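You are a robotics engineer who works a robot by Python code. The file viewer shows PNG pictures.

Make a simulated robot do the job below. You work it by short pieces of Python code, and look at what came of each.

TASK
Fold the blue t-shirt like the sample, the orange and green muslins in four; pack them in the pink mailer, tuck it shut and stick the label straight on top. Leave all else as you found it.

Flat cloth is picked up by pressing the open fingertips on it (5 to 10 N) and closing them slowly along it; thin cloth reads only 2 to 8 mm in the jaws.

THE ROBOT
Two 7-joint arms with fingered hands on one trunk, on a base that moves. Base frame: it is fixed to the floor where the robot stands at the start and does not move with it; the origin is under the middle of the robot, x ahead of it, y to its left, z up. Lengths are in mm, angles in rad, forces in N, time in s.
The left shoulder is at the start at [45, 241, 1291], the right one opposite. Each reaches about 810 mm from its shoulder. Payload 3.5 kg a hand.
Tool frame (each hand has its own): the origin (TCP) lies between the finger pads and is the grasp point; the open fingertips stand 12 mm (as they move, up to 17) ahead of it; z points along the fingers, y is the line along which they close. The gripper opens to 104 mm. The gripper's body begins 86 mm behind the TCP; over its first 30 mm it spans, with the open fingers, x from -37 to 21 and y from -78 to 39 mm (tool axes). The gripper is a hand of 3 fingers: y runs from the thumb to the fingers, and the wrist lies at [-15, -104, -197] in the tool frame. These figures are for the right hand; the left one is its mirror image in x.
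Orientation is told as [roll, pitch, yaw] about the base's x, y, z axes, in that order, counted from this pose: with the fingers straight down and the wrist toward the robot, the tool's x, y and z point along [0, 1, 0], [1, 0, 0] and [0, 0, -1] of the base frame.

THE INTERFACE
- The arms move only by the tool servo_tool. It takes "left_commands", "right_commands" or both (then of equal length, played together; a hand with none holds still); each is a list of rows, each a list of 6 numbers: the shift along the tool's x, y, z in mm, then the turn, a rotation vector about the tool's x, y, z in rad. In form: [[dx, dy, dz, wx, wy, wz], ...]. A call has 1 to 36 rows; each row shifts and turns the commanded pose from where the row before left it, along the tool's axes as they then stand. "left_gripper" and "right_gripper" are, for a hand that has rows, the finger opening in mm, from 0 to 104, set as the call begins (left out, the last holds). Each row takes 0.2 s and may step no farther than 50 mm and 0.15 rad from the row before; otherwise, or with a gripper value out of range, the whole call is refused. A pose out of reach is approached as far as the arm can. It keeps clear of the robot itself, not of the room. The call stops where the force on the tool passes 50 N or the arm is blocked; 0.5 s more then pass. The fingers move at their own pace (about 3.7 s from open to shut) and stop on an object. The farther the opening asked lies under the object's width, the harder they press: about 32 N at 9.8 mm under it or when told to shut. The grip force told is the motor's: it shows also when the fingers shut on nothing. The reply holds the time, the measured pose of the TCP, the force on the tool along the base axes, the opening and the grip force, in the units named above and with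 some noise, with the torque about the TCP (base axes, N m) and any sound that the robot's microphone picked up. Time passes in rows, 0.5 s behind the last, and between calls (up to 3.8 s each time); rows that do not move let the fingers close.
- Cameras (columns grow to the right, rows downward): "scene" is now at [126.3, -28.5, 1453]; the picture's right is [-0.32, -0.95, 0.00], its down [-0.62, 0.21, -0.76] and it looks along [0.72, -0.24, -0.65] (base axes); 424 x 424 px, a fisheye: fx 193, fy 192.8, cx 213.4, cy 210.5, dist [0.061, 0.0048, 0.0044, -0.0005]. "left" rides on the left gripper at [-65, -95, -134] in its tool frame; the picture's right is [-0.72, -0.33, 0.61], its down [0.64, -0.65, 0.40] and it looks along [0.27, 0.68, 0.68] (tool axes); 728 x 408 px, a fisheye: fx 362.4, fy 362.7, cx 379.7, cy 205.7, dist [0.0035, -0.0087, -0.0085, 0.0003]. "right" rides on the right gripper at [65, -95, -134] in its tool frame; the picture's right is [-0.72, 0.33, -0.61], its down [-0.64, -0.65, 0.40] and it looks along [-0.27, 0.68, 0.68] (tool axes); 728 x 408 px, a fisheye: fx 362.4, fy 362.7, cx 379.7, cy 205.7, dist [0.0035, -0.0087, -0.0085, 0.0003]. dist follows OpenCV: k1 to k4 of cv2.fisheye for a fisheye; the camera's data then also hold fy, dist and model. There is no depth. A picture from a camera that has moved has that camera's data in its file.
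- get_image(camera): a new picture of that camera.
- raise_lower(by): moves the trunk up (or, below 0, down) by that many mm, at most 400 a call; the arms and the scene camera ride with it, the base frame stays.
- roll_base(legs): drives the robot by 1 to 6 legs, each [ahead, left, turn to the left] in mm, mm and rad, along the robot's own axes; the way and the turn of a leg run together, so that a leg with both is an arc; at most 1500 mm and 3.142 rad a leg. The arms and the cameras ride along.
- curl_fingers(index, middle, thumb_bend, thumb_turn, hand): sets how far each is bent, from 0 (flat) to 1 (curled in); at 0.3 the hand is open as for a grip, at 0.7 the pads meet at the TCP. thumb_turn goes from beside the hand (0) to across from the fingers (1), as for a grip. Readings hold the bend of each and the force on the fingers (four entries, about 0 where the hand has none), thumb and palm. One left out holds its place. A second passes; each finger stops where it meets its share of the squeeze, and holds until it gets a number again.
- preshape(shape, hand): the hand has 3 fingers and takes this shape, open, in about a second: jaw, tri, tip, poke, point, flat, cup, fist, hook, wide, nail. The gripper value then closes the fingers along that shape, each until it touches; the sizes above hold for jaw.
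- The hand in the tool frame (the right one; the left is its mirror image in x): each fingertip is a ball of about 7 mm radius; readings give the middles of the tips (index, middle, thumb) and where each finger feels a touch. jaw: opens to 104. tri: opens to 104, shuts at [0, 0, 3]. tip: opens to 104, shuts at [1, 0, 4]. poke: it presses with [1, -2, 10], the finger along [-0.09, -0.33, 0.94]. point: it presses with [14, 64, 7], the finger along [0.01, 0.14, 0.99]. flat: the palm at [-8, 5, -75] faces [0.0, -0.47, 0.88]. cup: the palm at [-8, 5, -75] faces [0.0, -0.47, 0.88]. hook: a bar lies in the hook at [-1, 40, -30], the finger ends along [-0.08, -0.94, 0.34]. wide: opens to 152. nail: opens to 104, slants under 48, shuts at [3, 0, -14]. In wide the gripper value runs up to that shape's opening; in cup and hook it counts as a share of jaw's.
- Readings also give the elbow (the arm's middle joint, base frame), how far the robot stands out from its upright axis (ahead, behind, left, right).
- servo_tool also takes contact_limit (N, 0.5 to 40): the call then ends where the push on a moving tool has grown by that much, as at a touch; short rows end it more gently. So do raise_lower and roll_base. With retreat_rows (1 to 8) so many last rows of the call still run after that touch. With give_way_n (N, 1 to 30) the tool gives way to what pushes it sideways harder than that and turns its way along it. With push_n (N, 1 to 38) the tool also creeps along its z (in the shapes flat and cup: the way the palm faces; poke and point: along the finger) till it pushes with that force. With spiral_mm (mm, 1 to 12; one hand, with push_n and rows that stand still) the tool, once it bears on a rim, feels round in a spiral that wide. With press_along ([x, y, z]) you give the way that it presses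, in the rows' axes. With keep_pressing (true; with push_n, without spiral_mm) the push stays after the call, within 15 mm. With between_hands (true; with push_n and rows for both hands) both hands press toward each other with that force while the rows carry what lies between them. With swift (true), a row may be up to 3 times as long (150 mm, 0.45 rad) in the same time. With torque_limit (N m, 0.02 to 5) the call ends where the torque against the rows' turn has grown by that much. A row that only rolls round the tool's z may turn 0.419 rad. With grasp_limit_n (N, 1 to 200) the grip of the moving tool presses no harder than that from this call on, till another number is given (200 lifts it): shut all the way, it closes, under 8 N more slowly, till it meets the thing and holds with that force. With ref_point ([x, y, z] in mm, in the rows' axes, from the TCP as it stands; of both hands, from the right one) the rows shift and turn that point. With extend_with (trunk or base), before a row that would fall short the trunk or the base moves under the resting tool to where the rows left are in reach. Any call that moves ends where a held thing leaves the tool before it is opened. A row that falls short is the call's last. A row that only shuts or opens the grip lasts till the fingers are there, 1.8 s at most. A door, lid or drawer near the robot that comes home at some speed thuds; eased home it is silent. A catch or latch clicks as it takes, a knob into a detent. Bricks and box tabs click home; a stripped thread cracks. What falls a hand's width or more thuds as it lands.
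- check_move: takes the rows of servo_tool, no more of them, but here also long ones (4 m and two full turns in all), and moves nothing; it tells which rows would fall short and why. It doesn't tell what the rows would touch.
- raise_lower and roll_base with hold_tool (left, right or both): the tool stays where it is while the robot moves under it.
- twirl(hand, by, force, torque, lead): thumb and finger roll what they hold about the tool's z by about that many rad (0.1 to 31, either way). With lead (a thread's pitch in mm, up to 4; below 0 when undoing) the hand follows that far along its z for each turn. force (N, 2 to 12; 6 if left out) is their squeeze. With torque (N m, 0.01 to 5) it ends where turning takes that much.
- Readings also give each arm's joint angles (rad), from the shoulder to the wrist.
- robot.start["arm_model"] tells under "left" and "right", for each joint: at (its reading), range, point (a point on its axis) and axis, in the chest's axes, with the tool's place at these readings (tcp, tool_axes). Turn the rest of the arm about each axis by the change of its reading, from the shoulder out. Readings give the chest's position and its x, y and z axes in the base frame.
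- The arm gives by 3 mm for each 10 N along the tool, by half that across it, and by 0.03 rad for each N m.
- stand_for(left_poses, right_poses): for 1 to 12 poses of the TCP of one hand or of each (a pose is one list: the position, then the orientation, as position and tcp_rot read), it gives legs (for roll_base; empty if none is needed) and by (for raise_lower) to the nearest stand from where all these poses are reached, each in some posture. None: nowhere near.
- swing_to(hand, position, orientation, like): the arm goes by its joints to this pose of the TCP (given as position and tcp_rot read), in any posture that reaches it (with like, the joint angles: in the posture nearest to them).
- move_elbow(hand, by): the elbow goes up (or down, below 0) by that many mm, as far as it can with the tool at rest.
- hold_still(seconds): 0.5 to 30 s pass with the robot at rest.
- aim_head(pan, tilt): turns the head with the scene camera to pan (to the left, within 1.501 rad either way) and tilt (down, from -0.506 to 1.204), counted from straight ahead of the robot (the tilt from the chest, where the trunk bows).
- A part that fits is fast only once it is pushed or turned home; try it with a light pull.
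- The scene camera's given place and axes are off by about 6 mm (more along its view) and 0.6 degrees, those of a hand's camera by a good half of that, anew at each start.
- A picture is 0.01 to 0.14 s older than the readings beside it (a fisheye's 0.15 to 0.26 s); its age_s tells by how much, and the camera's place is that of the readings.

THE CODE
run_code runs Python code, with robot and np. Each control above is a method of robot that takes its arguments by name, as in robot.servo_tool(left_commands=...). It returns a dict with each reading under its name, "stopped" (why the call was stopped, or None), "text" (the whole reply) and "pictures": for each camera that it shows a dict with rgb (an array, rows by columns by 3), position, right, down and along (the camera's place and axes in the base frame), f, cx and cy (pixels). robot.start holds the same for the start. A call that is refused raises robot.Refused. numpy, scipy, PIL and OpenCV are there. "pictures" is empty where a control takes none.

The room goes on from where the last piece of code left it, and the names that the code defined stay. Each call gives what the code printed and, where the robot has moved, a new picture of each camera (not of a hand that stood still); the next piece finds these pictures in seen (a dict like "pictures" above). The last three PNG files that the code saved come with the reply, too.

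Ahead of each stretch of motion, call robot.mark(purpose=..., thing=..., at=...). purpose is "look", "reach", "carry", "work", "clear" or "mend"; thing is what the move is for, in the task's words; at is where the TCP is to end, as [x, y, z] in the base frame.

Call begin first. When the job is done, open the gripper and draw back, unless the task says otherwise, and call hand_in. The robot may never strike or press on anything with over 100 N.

Request:
begin()

```text
The code runs in /workdir/runs/start0.
time_s: 0.0
left_position: [402.1, 78.5, 951.2]
left_tcp_rot: [0.002, 0.0, 0.0]
left_ft_force: [0.0, 0.0, 0.0]
left_torque: [0.0, 0.0, 0.0]
left_finger_gap: 103.7
left_finger_force: 0.0
left_shape: jaw
left_bend: [0.3, 0.3, 0.3, 0.97]
left_finger forces: [0.0, 0.0, 0.0, 0.0, 0.0, 0.1]
left_fingertips: [[-6.4, 58.1, 3.2], [10.8, 58.7, 3.9], [0.4, -59.3, 2.3]]
left_joint angles: [0.26, 0.103, -0.642, 2.155, -0.194, -1.728, 0.592]
left_elbow: [124.0, 254.0, 999.0]
right_position: [420.9, -369.1, 951.3]
right_tcp_rot: [0.0, -0.002, 0.002]
right_ft_force: [0.0, 0.0, 0.0]
right_torque: [0.0, 0.0, 0.0]
right_finger_gap: 103.7
right_finger_force: 0.1
right_shape: jaw
right_bend: [0.3, 0.3, 0.3, 0.97]
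right_finger forces: [0.0, 0.0, 0.0, 0.0, 0.0, 0.1]
right_fingertips: [[5.9, 57.7, 3.0], [-11.6, 59.6, 3.8], [0.6, -58.6, 1.9]]
right_joint angles: [-0.019, 0.953, -0.045, 2.101, 0.672, -1.176, 0.489]
right_elbow: [58.0, -486.0, 1113.0]
trunk travel left (down, up): [-386.0, 368.0]
robot x, y, heading: [-1.0, 1.1, -0.002]
stands out: [500.0, 240.0, 320.0, 560.0]
chest position: [24.8, -0.0, 1292.3]
chest axes: [[0.9976, 0.0, -0.0688], [0.0, 1.0, 0.0], [0.0688, 0.0, 0.9976]]
head pan, tilt: [-0.326, 0.709]
at 0 s; pictures: scene, right, left
```

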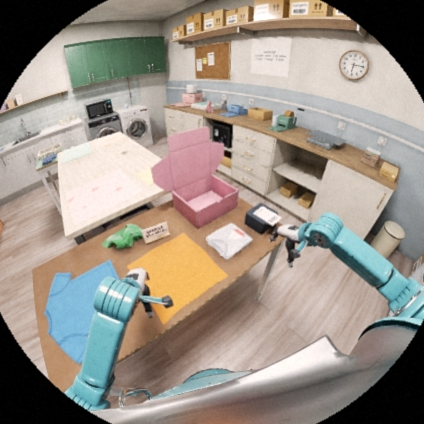

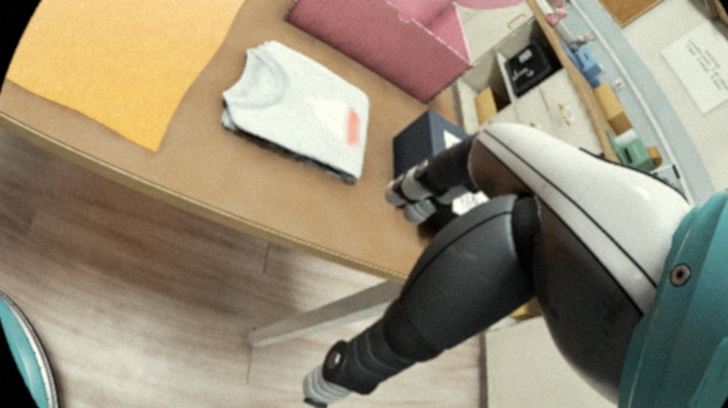

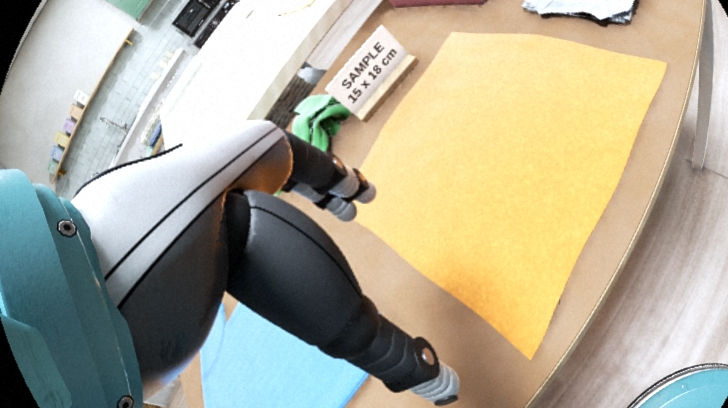

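```python
import numpy as np, cv2, json
from PIL import Image
print(robot.start.keys())
for k,v in robot.start['pictures'].items():
    print(k,{kk:(vv if kk!='rgb' else vv.shape) for kk,vv in v.items()})
print(json.dumps(robot.start['arm_model']))
def save(img,name,s=1,box=None):
    if box is not None:
        x0,y0,x1,y1=box; img=img[y0:y1,x0:x1]
    im=cv2.resize(np.ascontiguousarray(img),None,fx=s,fy=s,interpolation=cv2.INTER_CUBIC)
    Image.fromarray(im).save(name)
P0=robot.start['pictures']
save(P0['scene']['rgb'],'a.png',4,(20,110,330,400))
save(P0['right']['rgb'],'b.png',2)
save(P0['left']['rgb'],'c.png',2)
print([m for m in dir(robot) if not m.startswith('_')])
```

```text
dict_keys(['stopped', 'text', 'time_s', 'left_position', 'left_tcp_rot', 'left_ft_force', 'left_torque', 'left_finger_gap', 'left_finger_force', 'left_shape', 'left_bend', 'left_finger forces', 'left_fingertips', 'left_joint angles', 'left_elbow', 'right_position', 'right_tcp_rot', 'right_ft_force', 'right_torque', 'right_finger_gap', 'right_finger_force', 'right_shape', 'right_bend', 'right_finger forces', 'right_fingertips', 'right_joint angles', 'right_elbow', 'trunk travel left (down, up)', 'robot x, y, heading', 'stands out', 'chest position', 'chest axes', 'head pan, tilt', 'pictures', 'arm_model'])
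scene {'position': array([ 126.3,  -28.5, 1453. ]), 'right': array([-0.3199, -0.9474,  0.    ]), 'down': array([-0.6165,  0.2082, -0.7593]), 'along': array([ 0.7194, -0.2429, -0.6507]), 'f': 193.0, 'cx': 213.4, 'cy': 210.5, 'fy': 192.8, 'dist': array([ 0.061 ,  0.0048,  0.0044, -0.0005]), 'model': 'fisheye', 'age_s': 0.189, 'rgb': (424, 424, 3)}
right {'position': array([ 327.1, -304.3, 1084.8]), 'right': array([ 0.3269, -0.7193,  0.6131]), 'down': array([-0.6507, -0.6417, -0.406 ]), 'along': array([ 0.6854, -0.2662, -0.6778]), 'f': 362.4, 'cx': 379.7, 'cy': 205.7, 'fy': 362.7, 'dist': array([ 0.0035, -0.0087, -0.0085,  0.0003]), 'model': 'fisheye', 'age_s': 0.21, 'rgb': (408, 728, 3)}
left {'position': array([ 308.4,   12.5, 1085.9]), 'right': array([-0.3257, -0.718 , -0.6151]), 'down': array([-0.6535,  0.6411, -0.4024]), 'along': array([ 0.6832,  0.2709, -0.6781]), 'f': 362.4, 'cx': 379.7, 'cy': 205.7, 'fy': 362.7, 'dist': array([ 0.0035, -0.0087, -0.0085,  0.0003]), 'model': 'fisheye', 'age_s': 0.21, 'rgb': (408, 728, 3)}
{"left": {"at": [0.25936, 0.1021, -0.64211, 2.15618, -0.19443, -1.72735, 0.59236], "range": [[-1.15192, 2.96706], [-0.40143, 2.56563], [-2.56563, 2.56563], [0.03491, 2.51327], [-2.86234, 2.86234], [-2.00713, 2.00713], [-3.00197, 3.00197]], "point": [[20.0, 173.5, 0.0], [20.0, 240.5, 0.0], [43.1, 249.7, -87.0], [119.6, 254.1, -285.8], [184.4, 197.9, -248.3], [282.3, 93.2, -124.6], [318.3, 93.3, -166.2]], "axis": [[0.0, -1.0, 0.0], [0.9666, 0.0, 0.2565], [-0.2551, -0.102, 0.9615], [-0.558, -0.7966, -0.2325], [-0.5172, 0.5529, -0.6532], [-0.422, -0.8288, -0.3674], [-0.6548, -0.0016, 0.7558]], "slides": [false, false, false, false, false, false, false], "tcp": [399.9, 78.5, -314.3], "tool_axes": [[0.0, 1.0, 0.0021], [0.9977, -0.0002, 0.0681], [0.0681, 0.0021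, -0.9977]]}, "right": {"at": [-0.0199, 0.95312, -0.04485, 2.10103, 0.67178, -1.17548, 0.48956], "range": [[-1.15192, 2.96706], [-0.40143, 2.56563], [-2.56563, 2.56563], [0.03491, 2.51327], [-2.86234, 2.86234], [-2.00713, 2.00713], [-3.00197, 3.00197]], "point": [[20.0, -173.5, 0.0], [20.0, -240.5, 0.0], [19.0, -314.3, -52.4], [45.2, -485.6, -176.3], [136.6, -466.7, -169.7], [300.7, -384.5, -123.5], [336.8, -384.4, -165.0]], "axis": [[0.0, -1.0, 0.0], [-0.9998, 0.0, 0.0199], [-0.0115, -0.8152, -0.5791], [0.061, -0.5786, 0.8133], [0.8669, 0.4346, 0.2442], [0.3557, -0.8824, 0.3079], [0.6561, 0.0012, -0.7546]], "slides": [false, false, false, false, false, false, false], "tcp": [418.7, -369.1, -312.9], "tool_axes": [[-0.001, 1.0, 0.0007], [0.9976, 0.0009, 0.0699], [0.0699, 0.0007, -0.9976]]}}
['Refused', 'start']
at 0 s; pictures: a.png, b.png, c.png
```

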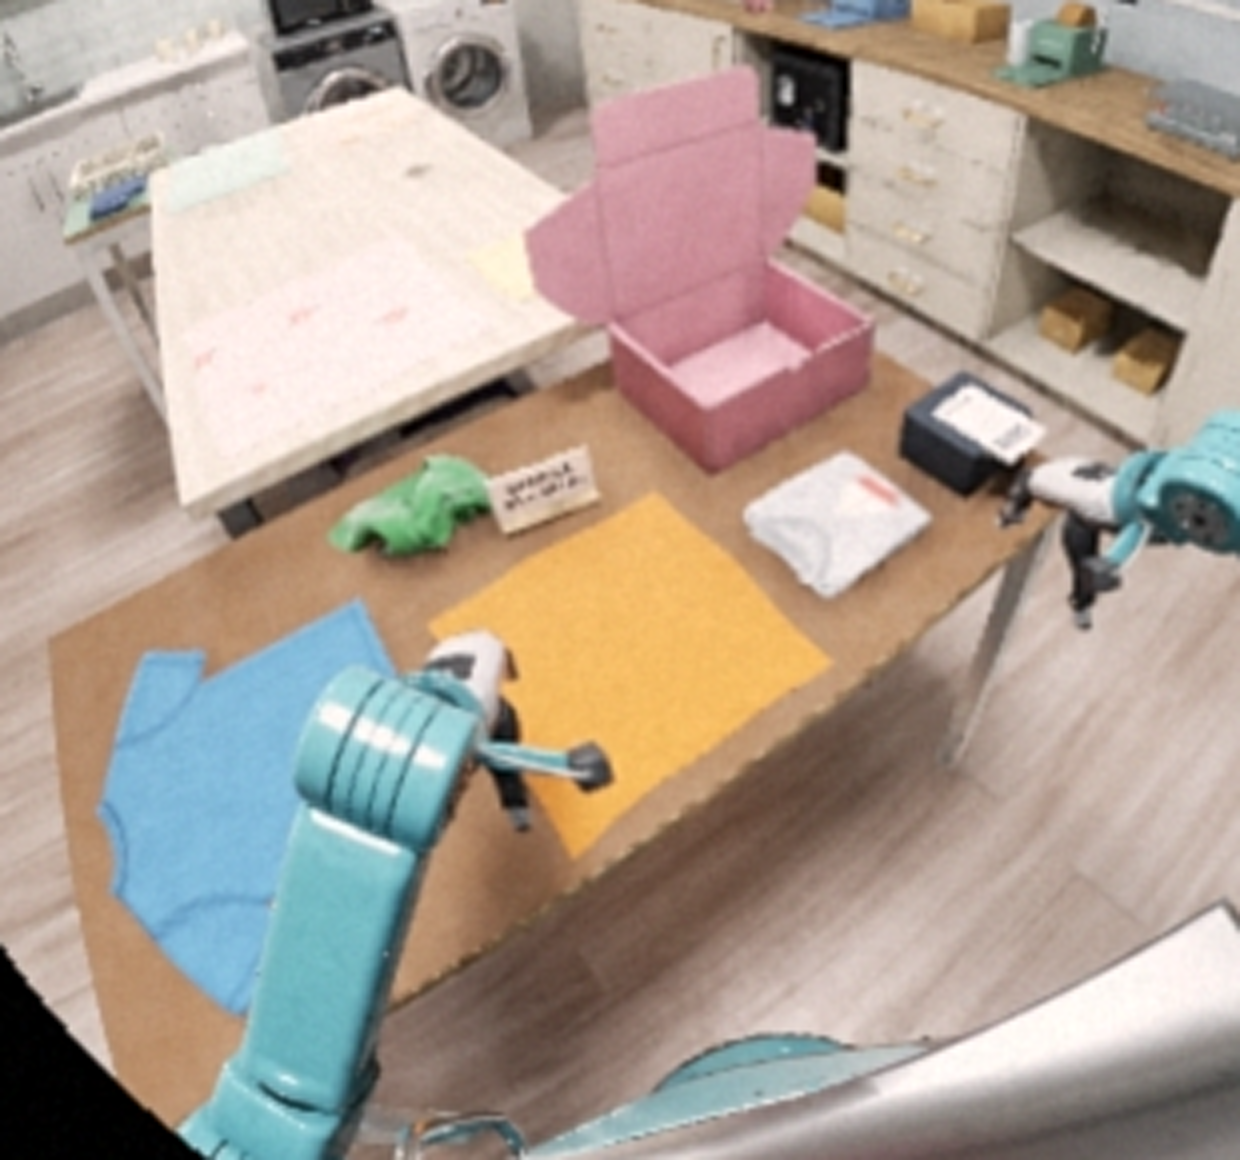

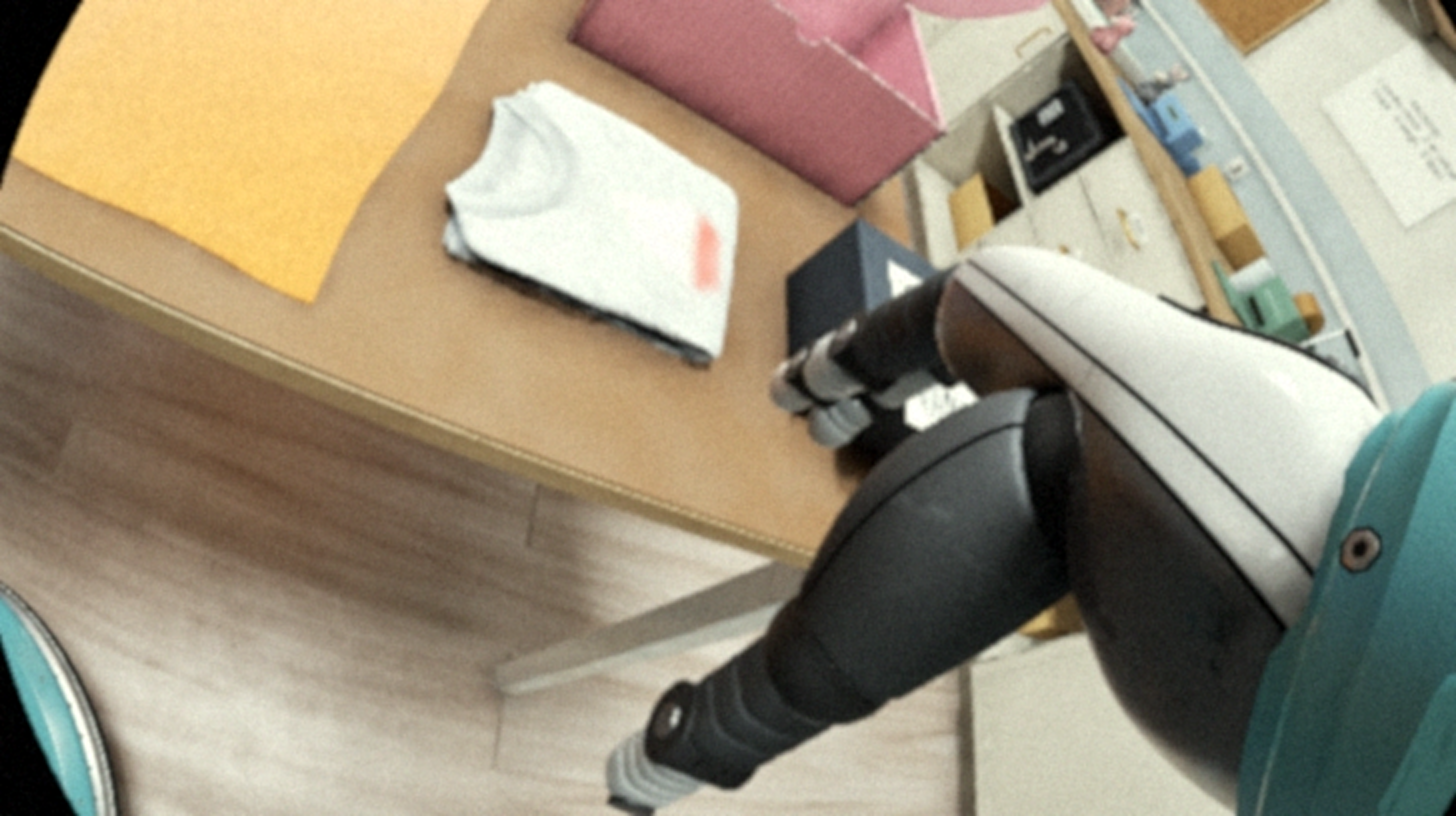

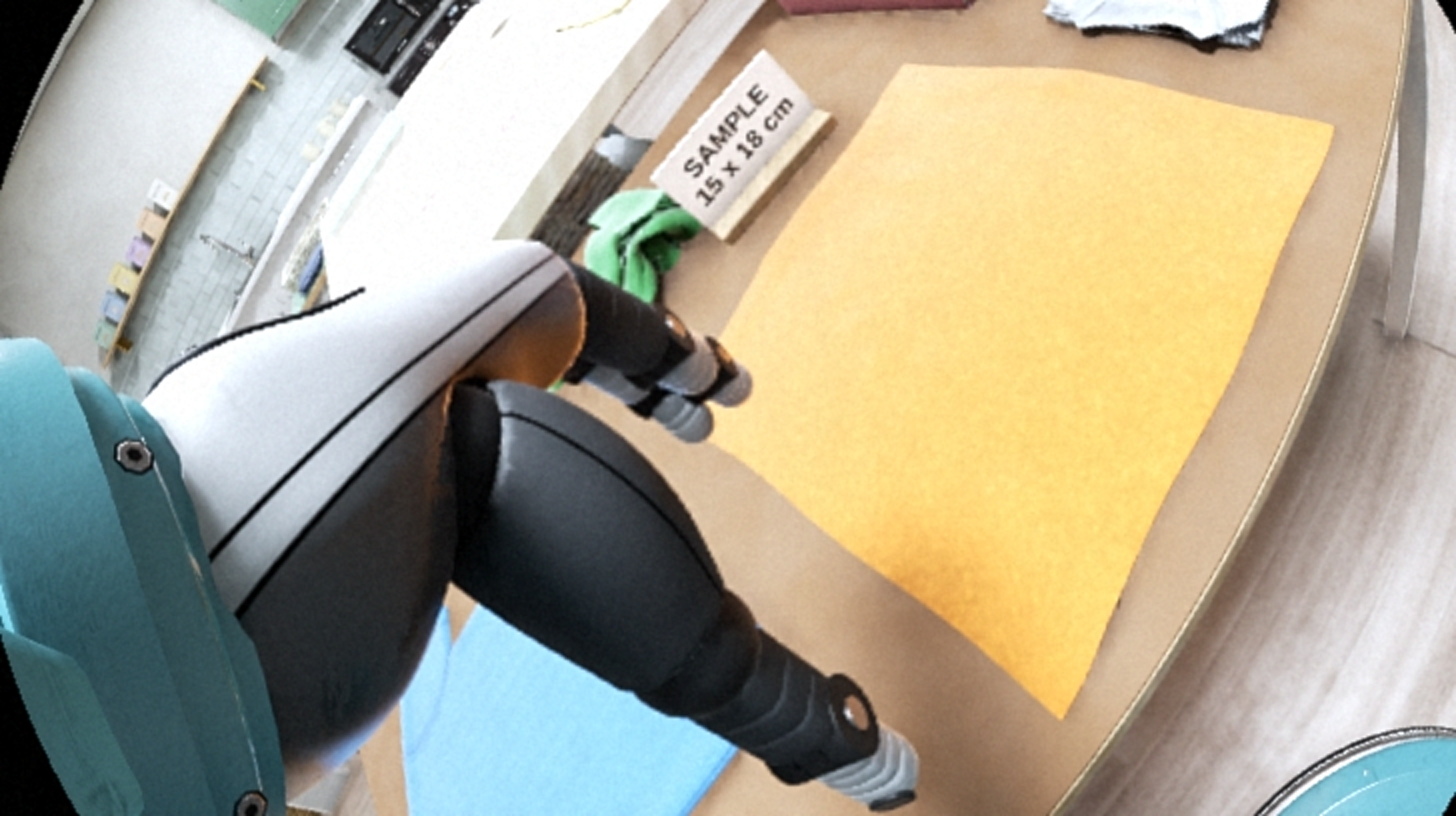

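```python
def ray(c,u,v):
    x=(u-c['cx'])/c['f']; y=(v-c['cy'])/c.get('fy',c['f'])
    td=np.hypot(x,y); k=c['dist']; t=td
    for _ in range(20):
        f=t*(1+k[0]*t**2+k[1]*t**4+k[2]*t**6+k[3]*t**8)-td
        df=1+3*k[0]*t**2+5*k[1]*t**4+7*k[2]*t**6+9*k[3]*t**8
        t-=f/df
    s=np.sin(t)/max(td,1e-9)
    d=x*s*np.array(c['right'])+y*s*np.array(c['down'])+np.cos(t)*np.array(c['along'])
    return d/np.linalg.norm(d)
def proj(c,P):
    P=np.asarray(P,float); D=P-np.array(c['position'])
    x=D@np.array(c['right']); y=D@np.array(c['down']); z=D@np.array(c['along'])
    r=np.hypot(x,y); t=np.arctan2(r,z); k=c['dist']
    td=t*(1+k[0]*t**2+k[1]*t**4+k[2]*t**6+k[3]*t**8)
    s=td/np.maximum(r,1e-9)
    return np.stack([c['cx']+c['f']*x*s, c['cy']+c.get('fy',c['f'])*y*s],-1)
def onz(c,u,v,z):
    d=ray(c,u,v); p=np.array(c['position']); return p+d*(z-p[2])/d[2]
def tri(*obs):
    A=np.zeros((3,3)); b=np.zeros(3)
    for c,u,v in obs:
        d=ray(c,u,v); M=np.eye(3)-np.outer(d,d); A+=M; b+=M@np.array(c['position'])
    X=np.linalg.solve(A,b)
    err=[np.linalg.norm(np.cross(X-np.array(c['position']),ray(c,u,v))) for c,u,v in obs]
    return X.round(1),np.round(err,1)
def top(c,z,xr,yr,s=1.0,grid=50,name=None,pts=()):
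    # image up = +x, image left = +y
    xs=np.arange(xr[1],xr[0],-1/s); ys=np.arange(yr[1],yr[0],-1/s)
    X,Y=np.meshgrid(xs,ys,indexing='ij')
    uv=proj(c,np.stack([X,Y,np.full_like(X,z)],-1)).astype(np.float32)
    im=cv2.remap(np.ascontiguousarray(c['rgb']),uv[...,0],uv[...,1],cv2.INTER_CUBIC)
    if grid:
        ov=im.copy()
        for x in range(int(np.ceil(xr[0]/grid))*grid,int(xr[1])+1,grid):
            r=int(round((xr[1]-x)*s)); cv2.line(ov,(0,r),(im.shape[1],r),(0,0,0),1)
        for y in range(int(np.ceil(yr[0]/grid))*grid,int(yr[1])+1,grid):
            q=int(round((yr[1]-y)*s)); cv2.line(ov,(q,0),(q,im.shape[0]),(0,0,0),1)
        im=cv2.addWeighted(ov,0.3,im,0.7,0)
        for x in range(int(np.ceil(xr[0]/grid))*grid,int(xr[1])+1,grid):
            r=int(round((xr[1]-x)*s)); cv2.putText(im,str(x),(2,r-2),0,0.42,(255,0,0),1,cv2.LINE_AA)
        for y in range(int(np.ceil(yr[0]/grid))*grid,int(yr[1])+1,grid):
            q=int(round((yr[1]-y)*s)); cv2.putText(im,str(y),(q+2,12),0,0.42,(255,0,0),1,cv2.LINE_AA)
    for p in pts:
        cv2.circle(im,(int((yr[1]-p[1])*s),int((xr[1]-p[0])*s)),4,(255,0,0),1,cv2.LINE_AA)
    if name: Image.fromarray(im).save(name)
    return im
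S,R,L=P0['scene'],P0['right'],P0['left']
def sc(u,v): return (S,20+u/4-0.375,110+v/4-0.375)
print(tri(sc(833,662),(R,313/2,302/2),(L,1334/2,126/2)))
print(tri(sc(655,491),(L,903/2,65/2)))
print(tri(sc(576,858),(L,1062/2,718/2)))
print(tri(sc(712,471),(R,570/2,38/2)))
print(tri(sc(868,383),(R,850/2,206/2)))
print(tri(sc(874,320),(R,944/2,130/2)))
```

```text
(array([ 476.9, -205.7,  800.1]), array([6.3, 3.9, 2.5]))
(array([724.7, -86.5, 822.9]), array([2.2, 2.2]))
(array([366.1,  75.2, 767.8]), array([2.4, 2.4]))
(array([ 751.5, -162.4,  808.3]), array([3.1, 3.1]))
(array([ 828.5, -395.9,  820.5]), array([2.9, 2.9]))
(array([ 827. , -395.3,  921. ]), array([2.8, 2.8]))
at 0 s; pictures: none, as the robot has not moved
```

```python
top(S,800,(200,1150),(-650,800),1.0,name='a.png')
top(R,800,(300,950),(-650,100),1.4,name='b.png')
top(L,800,(250,950),(-400,500),1.4,name='c.png')
```

```text
at 0 s; pictures: a.png, b.png, c.png
```

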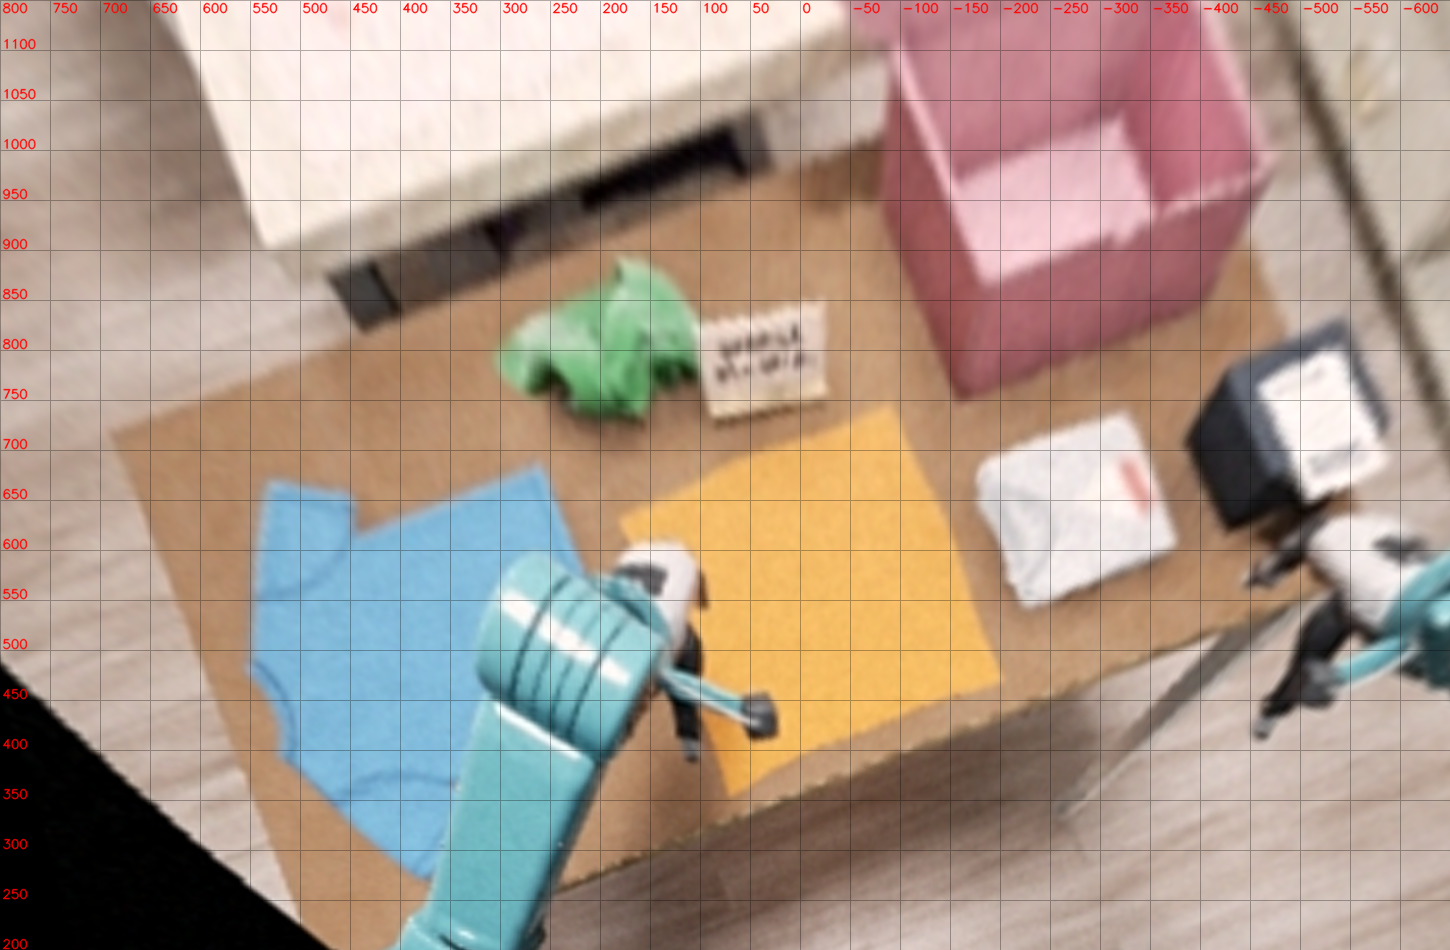

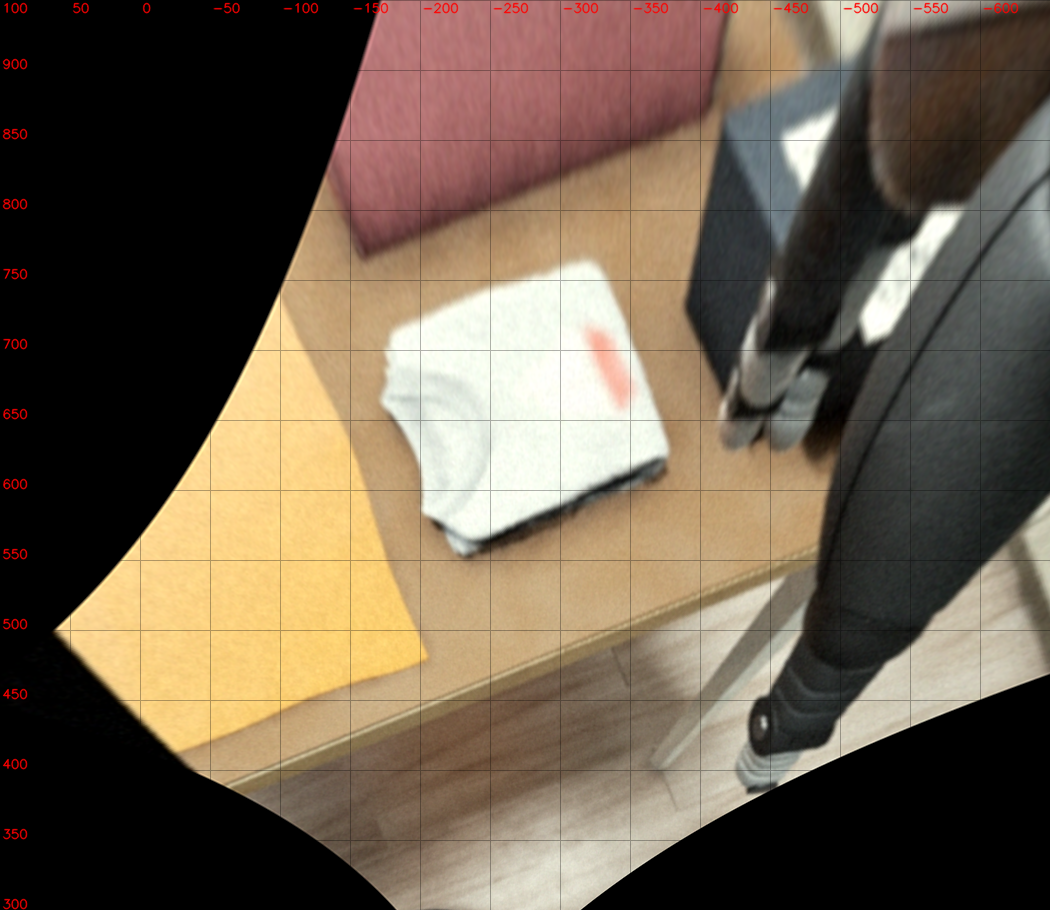

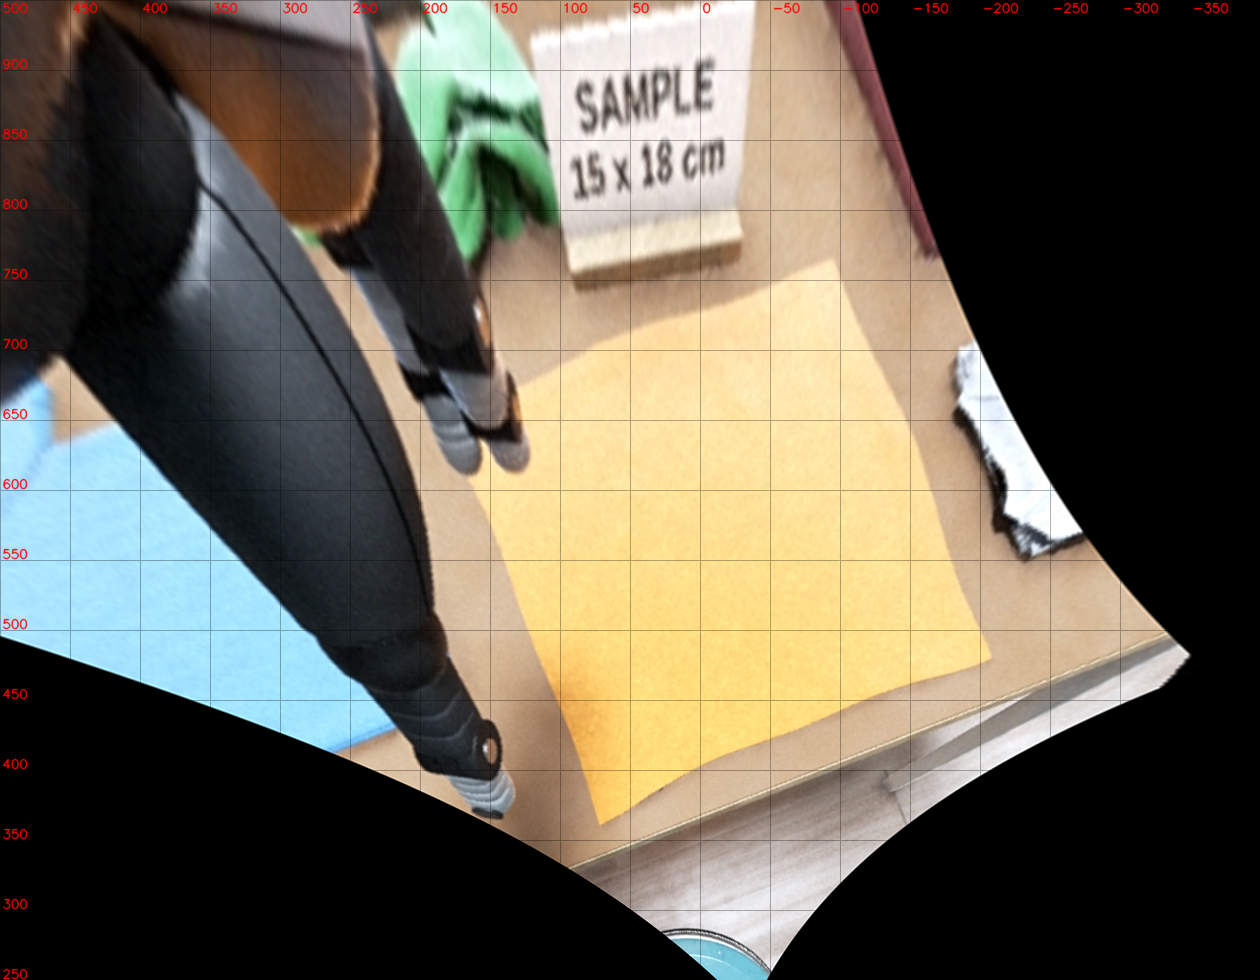

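```python
import time
from scipy.spatial.transform import Rotation as Rot
# table edge from hand cameras
e1=onz(L,1050/2,816/2,800); e2=onz(L,1410/2,10/2,800); e3=onz(R,810/2,555/2,800); e4=onz(R,2/2,224/2,800)
print(e1,e2,e3,e4)
E=np.array([e1,e2,e3,e4]); k=np.polyfit(E[:,1],E[:,0],1); print(k,np.arctan(-k[0]))
# base outline
for h in (150,200,250,300,350):
    a=[onz(L,u/2,v/2,h) for u,v in [(1258,812),(1330,755),(1455,728)]]+[onz(R,u/2,v/2,h) for u,v in [(2,583),(80,680),(118,810)]]
    print(h,[(int(p[0]),int(p[1]),int(np.hypot(p[0],p[1]))) for p in a])
TH=0.377
def B(u,v,z=None):
    c,s=np.cos(TH),np.sin(TH)
    p=[u*c-v*s,u*s+v*c]
    return np.array(p if z is None else p+[z])
def T(p):
    c,s=np.cos(TH),np.sin(TH)
    q=np.array(p,float).copy(); q[0]=p[0]*c+p[1]*s; q[1]=-p[0]*s+p[1]*c
    return q
def pose(u,v,z,yaw=0,roll=0,pitch=0): return list(B(u,v,z))+[roll,pitch,TH+yaw]
print(robot.stand_for(left_poses=[pose(800,260,800),pose(400,260,800)],right_poses=[pose(720,10,800),pose(480,10,800)]))
for nm,(u,v) in dict(hemfar=(360,598),armpit=(204,680),cuffin=(206,652),cuffout=(146,651),neckfar=(97,806),necknear=(112,890),slnear=(236,1014)).items():
    print(nm,T(onz(*sc(u,v),800)).round())
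```

```text
[329.38134992  94.08490392 800.        ] [ 491.40978876 -325.48953619  800.        ] [ 556.96837817 -481.75011887  800.        ] [390.08020879 -61.36036547 800.        ]
[ -0.39321902 365.82141232] 0.37464707235413675
150 [(229, 57, 237), (230, -48, 235), (138, -194, 239), (227, 77, 240), (223, -80, 237), (127, -200, 237)]
200 [(234, 55, 240), (235, -45, 239), (147, -183, 235), (232, 57, 239), (229, -92, 247), (137, -205, 247)]
250 [(238, 52, 244), (239, -42, 242), (156, -172, 233), (238, 36, 241), (234, -104, 256), (148, -211, 258)]
300 [(242, 50, 247), (243, -38, 246), (165, -161, 231), (243, 16, 244), (240, -116, 266), (159, -216, 269)]
350 [(246, 47, 251), (247, -35, 249), (174, -150, 230), (248, -4, 248), (245, -128, 277), (169, -222, 279)]
{'stopped': None, 'text': 'legs: [[150.0, 150.0, 0.0], [0.0, 0.0, 0.262]]\nby: 0.0', 'legs': [[150.0, 150.0, 0.0], [0.0, 0.0, 0.262]], 'by': 0.0, 'pictures': {}}
hemfar [732. -12. 800.]
armpit [735. 184. 800.]
cuffin [771. 173. 800.]
cuffout [818. 245. 800.]
neckfar [655. 336. 800.]
necknear [558. 337. 800.]
slnear [393. 252. 800.]
at 0 s; pictures: scene
```

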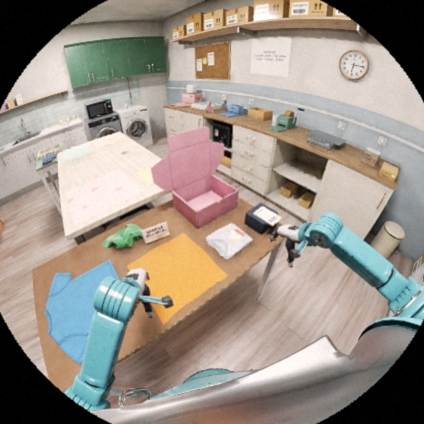

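```python
TH=0.375
R0=np.array([[0,1,0],[1,0,0],[0,0,-1.]]).T   # columns = tool axes
def Rof(rpy): return Rot.from_euler('xyz',rpy).as_matrix()@R0
def rpy_of(Rm): return Rot.from_matrix(Rm@R0.T).as_euler('xyz')
st=robot.start
# check convention with camera
for h in('left','right'):
    Rm=Rof(st[h+'_tcp_rot']); print(h,np.array(st[h+'_position'])+Rm@np.array([-65 if h=='left' else 65,-95,-134]),st['pictures'][h]['position'])
# occlusion edge of chest
for (u,v) in [(170,392),(200,383),(230,374),(260,364),(290,352),(325,337)]:
    print((u,v),onz(S,u,v,800).round(),onz(S,u,v,150).round())
def rows_between(p0,Ra,p1,Rb,n):
    rows=[];p=np.array(p0,float);Rc=Ra
    rv=Rot.from_matrix(Ra.T@Rb).as_rotvec()
    for i in range(1,n+1):
        pn=np.array(p0)+(np.array(p1)-np.array(p0))*i/n; Rn=Ra@Rot.from_rotvec(rv*i/n).as_matrix()
        rows.append(list(Rc.T@(pn-p))+list(Rot.from_matrix(Rc.T@Rn).as_rotvec())); p=pn;Rc=Rn
    return [[float(x) for x in r] for r in rows]
for tgt,yaw in [((660,120,812),0),((690,120,812),0),((270,120,812),0),((600,130,812),-1.5),((350,130,812),-1.5)]:
    r=robot.check_move(left_commands=rows_between(st['left_position'],Rof(st['left_tcp_rot']),tgt,Rof([0,0,yaw]),12))
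    print(tgt,yaw,r['text'])
```

```text
left [ 307.1          13.23213018 1085.06973209] [ 308.4   12.5 1085.9]
right [ 325.5023808  -304.29066549 1085.10973213] [ 327.1 -304.3 1084.8]
(170, 392) [141.  96. 800.] [155. 220. 150.]
(200, 383) [144.   6. 800.] [161.  40. 150.]
(230, 374) [141. -84. 800.] [ 155. -140.  150.]
(260, 364) [ 135. -178.  800.] [ 144. -328.  150.]
(290, 352) [ 128. -281.  800.] [ 130. -533.  150.]
(325, 337) [ 113. -418.  800.] [ 100. -805.  150.]
(660, 120, 812) 0 left hand would fall short: row 12 (row 12: the arm is stretched; short by 11.0 mm and 0.0 rad; the last pose is in reach with the trunk moved by -100.0 mm; with extend_with the robot looks for a place from which the rows are in reach)
left fingertips at the last pose, as now bent (base frame): [[718.0, 114.0, 809.0], [719.0, 131.0, 808.0], [601.0, 120.0, 810.0]]
(690, 120, 812) 0 left hand would fall short: row 11, 12 (row 11: the arm is stretched; short by 11.0 mm and 0.0 rad; the last pose is in reach with the trunk moved by -150.0 mm; with extend_with the robot looks for a place from which the rows are in reach)
left fingertips at the last pose, as now bent (base frame): [[748.0, 114.0, 809.0], [749.0, 131.0, 808.0], [631.0, 120.0, 810.0]]
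(270, 120, 812) 0 every row is in reach
left fingertips at the last pose, as now bent (base frame): [[328.0, 114.0, 809.0], [329.0, 131.0, 808.0], [211.0, 120.0, 810.0]]
(600, 130, 812) -1.5 left hand would fall short: row 11, 12 (row 11: the arm is stretched; short by 10.0 mm and 0.07 rad; the last pose is in reach with the trunk moved by -150.0 mm; with extend_with the robot looks for a place from which the rows are in reach)
left fingertips at the last pose, as now bent (base frame): [[598.0, 72.0, 809.0], [615.0, 72.0, 808.0], [596.0, 189.0, 810.0]]
(350, 130, 812) -1.5 every row is in reach
left fingertips at the last pose, as now bent (base frame): [[348.0, 72.0, 809.0], [365.0, 72.0, 808.0], [346.0, 189.0, 810.0]]
at 0 s; pictures: scene
```

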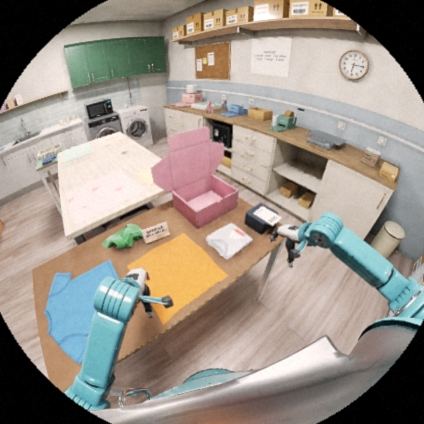

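```python
print('leg foot R',T(onz(R,497/2,668/2,0)).round(),T(onz(R,503/2,695/2,0)).round())
print('leg foot L',T(onz(L,1385/2,325/2,0)).round(),T(onz(L,1405/2,338/2,0)).round())
print('leg foot S',T(onz(*sc(950,762),0)).round())
for nm,(u,v) in dict(farleft=(48,640),left2=(115,1070),right1=(880,352),right2=(1045,440),nearright=(1062,505),near=(600,875),far=(560,380)).items():
    print(nm,T(onz(*sc(u,v),800)).round())
print([T(e).round() for e in E])
def topT(c,z,ur,vr,s=1.0,grid=50,name=None,pts=(),img=None):
    us=np.arange(ur[1],ur[0],-1/s); vs=np.arange(vr[1],vr[0],-1/s)
    U,V=np.meshgrid(us,vs,indexing='ij'); cc,ss=np.cos(TH),np.sin(TH)
    uv=proj(c,np.stack([U*cc-V*ss,U*ss+V*cc,np.full_like(U,z)],-1)).astype(np.float32)
    im=cv2.remap(np.ascontiguousarray(c['rgb'] if img is None else img),uv[...,0],uv[...,1],cv2.INTER_CUBIC)
    if grid:
        ov=im.copy()
        gx=range(int(np.ceil(ur[0]/grid))*grid,int(ur[1])+1,grid); gy=range(int(np.ceil(vr[0]/grid))*grid,int(vr[1])+1,grid)
        for x in gx:
            r=int(round((ur[1]-x)*s)); cv2.line(ov,(0,r),(im.shape[1],r),(0,0,0),1)
        for y in gy:
            q=int(round((vr[1]-y)*s)); cv2.line(ov,(q,0),(q,im.shape[0]),(0,0,0),1)
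        im=cv2.addWeighted(ov,0.25,im,0.75,0)
        for x in gx:
            r=int(round((ur[1]-x)*s)); cv2.putText(im,str(x),(2,r-2),0,0.42,(255,0,0),1,cv2.LINE_AA)
        for y in gy:
            q=int(round((vr[1]-y)*s)); cv2.putText(im,str(y),(q+2,12),0,0.42,(255,0,0),1,cv2.LINE_AA)
    for p in pts:
        cv2.circle(im,(int((vr[1]-p[1])*s),int((ur[1]-p[0])*s)),4,(255,0,0),1,cv2.LINE_AA)
    if name: Image.fromarray(im).save(name)
    return im
def snap(cam,n=6):
    ims=[]
    for i in range(n):
        r=robot.get_image(camera=cam); c=r['pictures'][cam]; ims.append(c['rgb'].astype(np.float32))
    c=dict(c); c['rgb']=np.clip(np.mean(ims,0)+.5,0,255).astype(np.uint8); return c
t0=time.time(); S1=snap('scene',8); R1=snap('right',8); L1=snap('left',8); print(time.time()-t0)
topT(S1,800,(280,1000),(-850,450),1.15,name='a.png')
topT(R1,815,(380,640),(-650,-350),3.5,name='b.png')
save(S1['rgb'],'c.png',8,(140,120,290,270))
print(robot.get_image(camera='scene')['text'])
```

```text
leg foot R [ 393. -730.    0.] [ 353. -746.    0.]
leg foot L [ 390. -739.    0.] [ 350. -731.    0.]
leg foot S [ 351. -729.    0.]
farleft [917. 379. 800.]
left2 [399. 380. 800.]
right1 [ 680. -750.  800.]
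right2 [ 413. -781.  800.]
nearright [ 334. -703.  800.]
near [330. -74. 800.]
far [ 919. -370.  800.]
[array([341., -33., 800.]), array([ 338., -483.,  800.]), array([ 342., -652.,  800.]), array([ 340., -200.,  800.])]
8.538883209228516
taken
at 0 s; pictures: a.png, b.png, c.png
```

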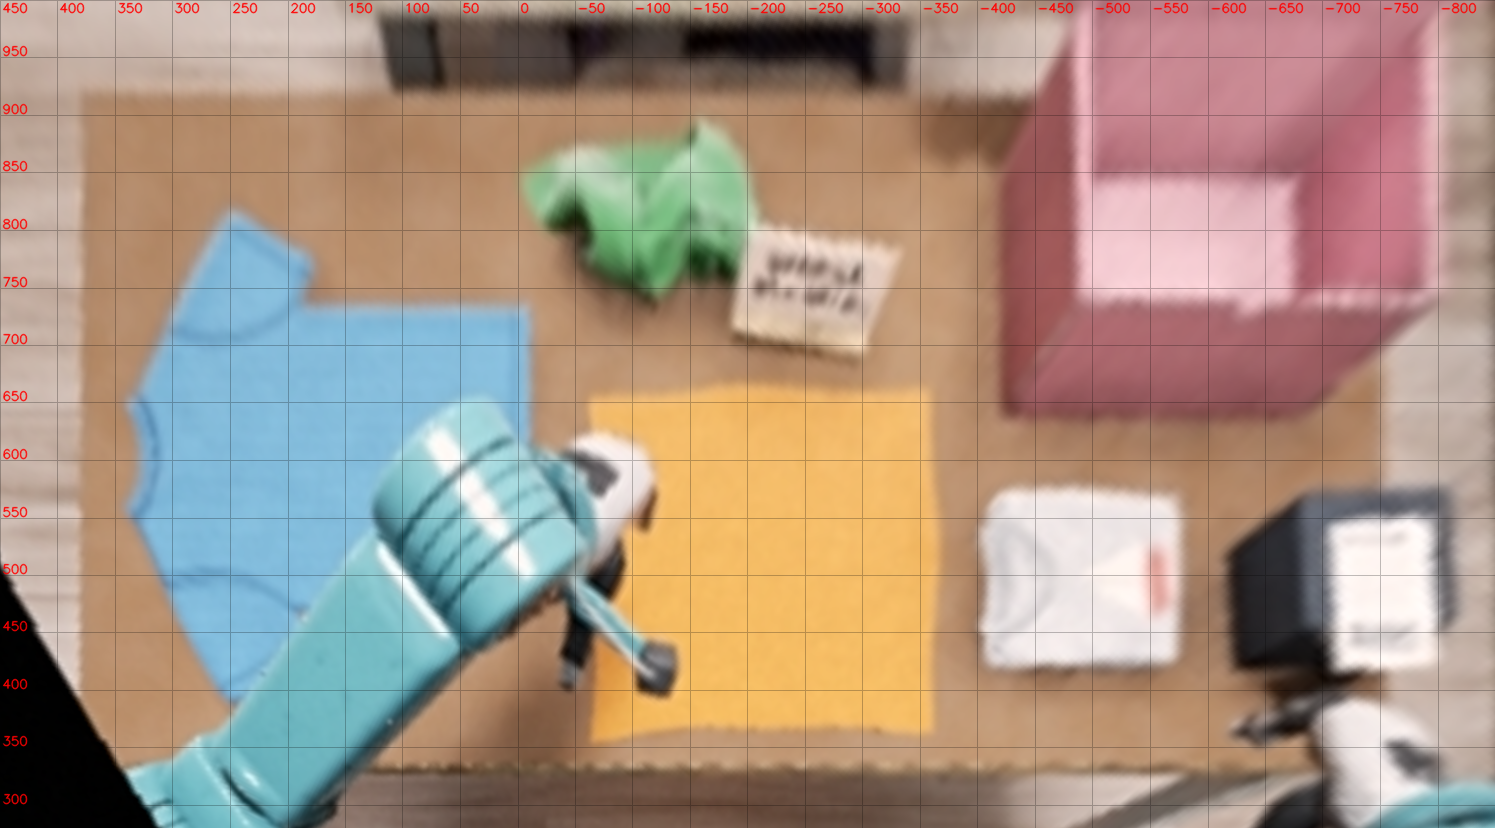

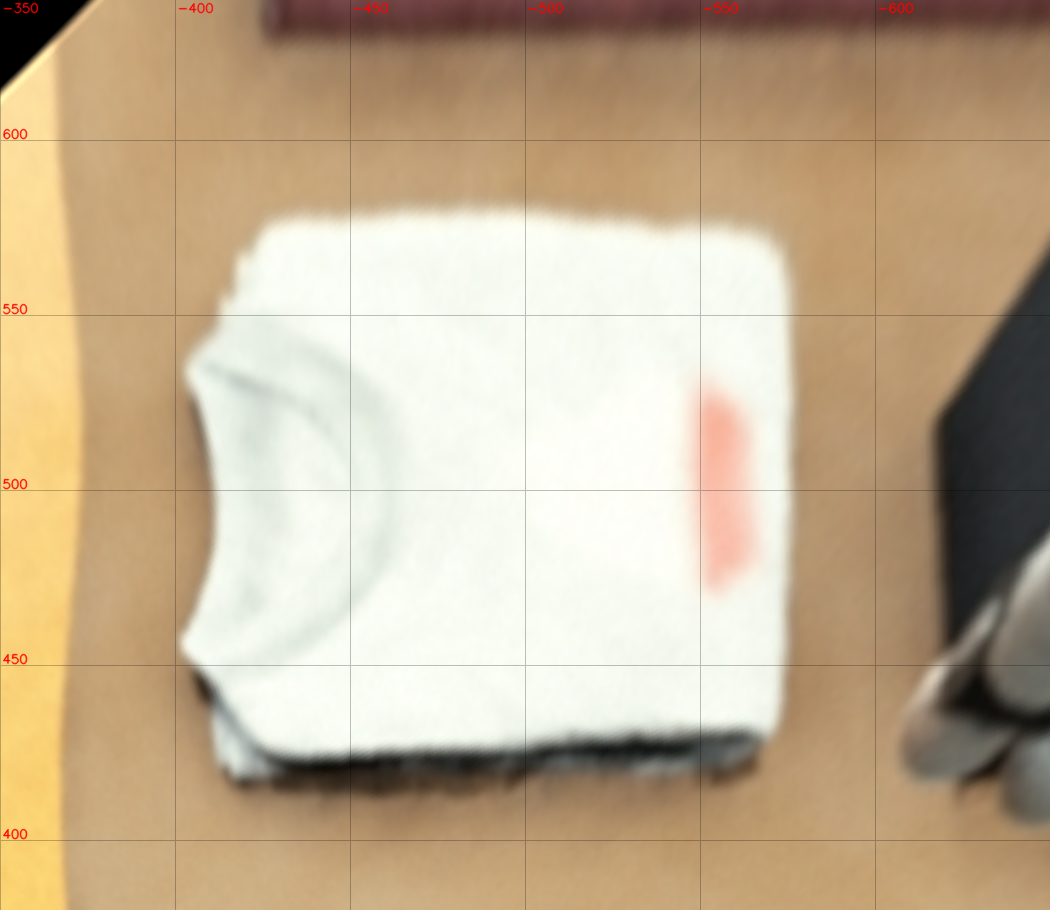

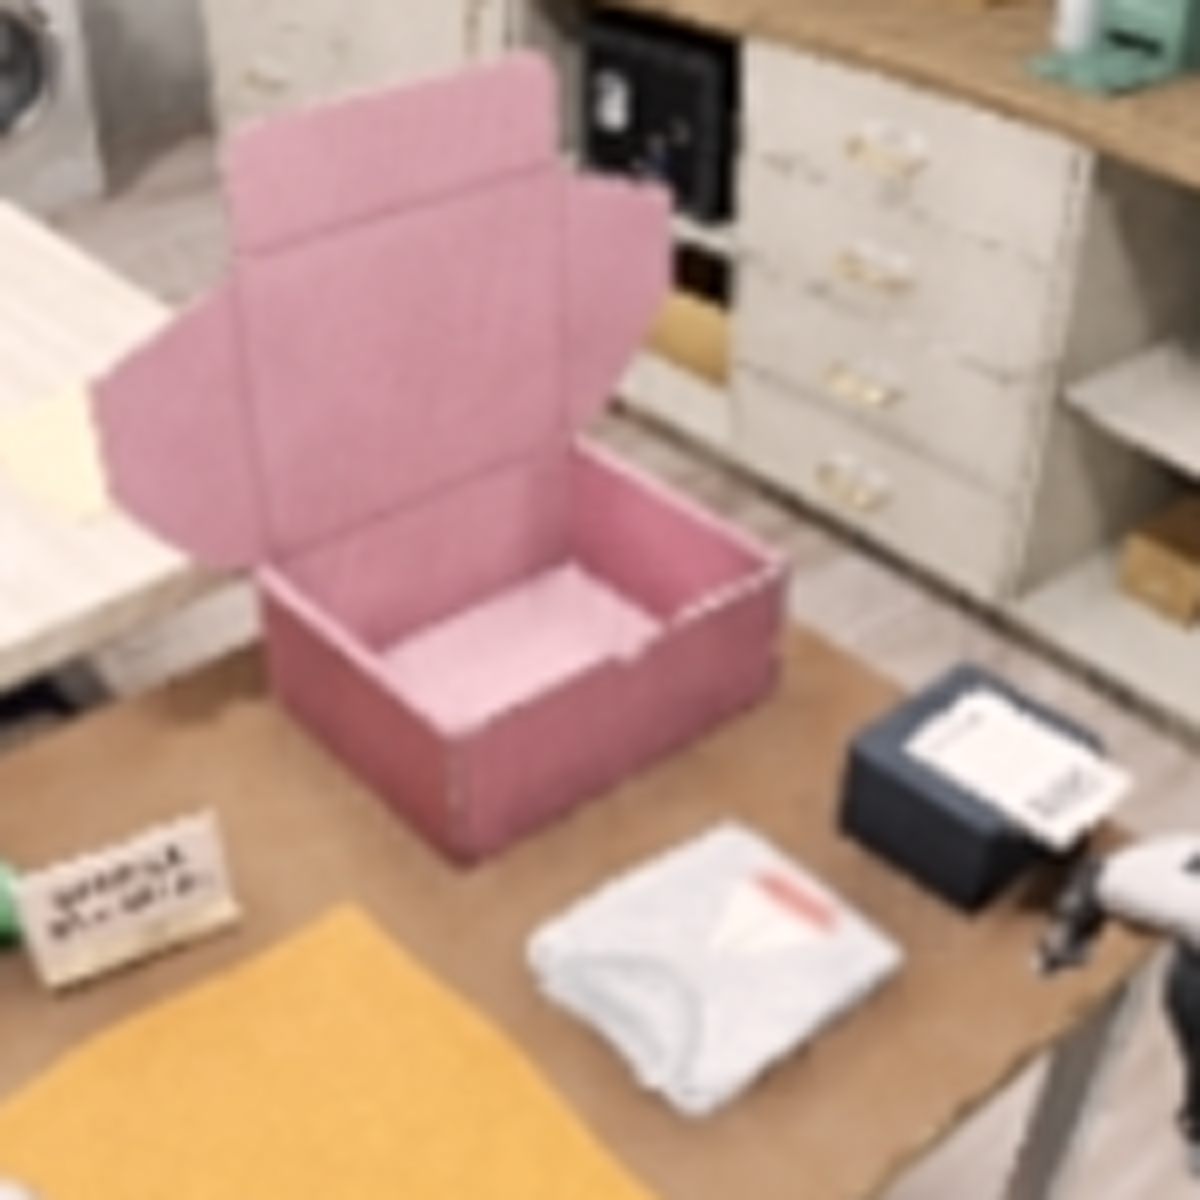

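```python
def show(r,keys=('position','tcp_rot','ft_force','finger_gap','finger_force')):
    global st
    st={**st,**{k:v for k,v in r.items() if k not in('pictures',)}}
    if r.get('stopped'): print('STOPPED:',r['stopped'])
    for h in('left','right'):
        if h+'_position' in r:
            rp=Rot.from_matrix(Rot.from_euler('z',-TH).as_matrix()@Rof(r[h+'_tcp_rot'])@R0.T).as_euler('xyz')
            print(h,'T',T(r[h+'_position']).round(1),'rpy',rp.round(2),'F',r.get(h+'_ft_force'),'gap',r.get(h+'_finger_gap'),'gf',r.get(h+'_finger_force'))
    return r
robot.mark(purpose='reach',thing='blue t-shirt',at=[402,78,951])
r=robot.raise_lower(by=-90,hold_tool='both'); print(r['text'])
r=robot.aim_head(pan=0.0,tilt=0.95); show(r)
```

```text
time_s: 1.9
left_position: [402.0, 78.8, 951.7]
left_tcp_rot: [0.002, 0.0, 0.0]
left_ft_force: [-0.2, 0.6, 0.1]
left_torque: [-0.08, -0.01, -0.03]
left_finger_gap: 103.7
left_finger_force: 0.0
left_shape: jaw
left_bend: [0.3, 0.3, 0.3, 0.97]
left_finger forces: [0.0, 0.0, 0.0, 0.0, 0.1, 0.0]
left_fingertips: [[-6.4, 58.1, 3.2], [10.8, 58.7, 3.9], [0.4, -59.3, 2.3]]
left_joint angles: [0.394, -0.024, -0.606, 2.316, -0.251, -2.011, 0.457]
left_elbow: [167.0, 217.0, 934.0]
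left hand out of reach, approached as far as the arm can: row 1
right_position: [420.9, -369.0, 951.9]
right_tcp_rot: [0.0, -0.002, 0.002]
right_ft_force: [0.3, -0.1, -0.2]
right_torque: [0.01, 0.01, 0.01]
right_finger_gap: 103.7
right_finger_force: 0.1
right_shape: jaw
right_bend: [0.3, 0.3, 0.3, 0.97]
right_finger forces: [0.1, 0.0, 0.0, 0.0, 0.1, 0.1]
right_fingertips: [[5.9, 57.7, 3.0], [-11.6, 59.6, 3.8], [0.6, -58.6, 1.9]]
right_joint angles: [0.016, 1.072, 0.12, 2.26, 0.838, -1.33, 0.557]
right_elbow: [76.0, -507.0, 1074.0]
trunk travel left (down, up): [-313.0, 441.0]
robot x, y, heading: [-1.0, 1.1, -0.002]
stands out: [500.0, 240.0, 300.0, 580.0]
chest position: [42.0, 0.2, 1219.6]
chest axes: [[0.9932, 0.0, -0.1167], [0.0, 1.0, -0.0001], [0.1167, 0.0001, 0.9932]]
head pan, tilt: [-0.326, 0.709]
left T [402.9 -74.1 951.2] rpy [ 0.    0.   -0.38] F [-0.1, 0.1, 0.4] gap 103.7 gf 0.0
right T [ 256.5 -497.6  951.3] rpy [-0.   -0.   -0.37] F [0.1, -0.1, -0.2] gap 103.7 gf 0.1
at 3 s; pictures: scene
```

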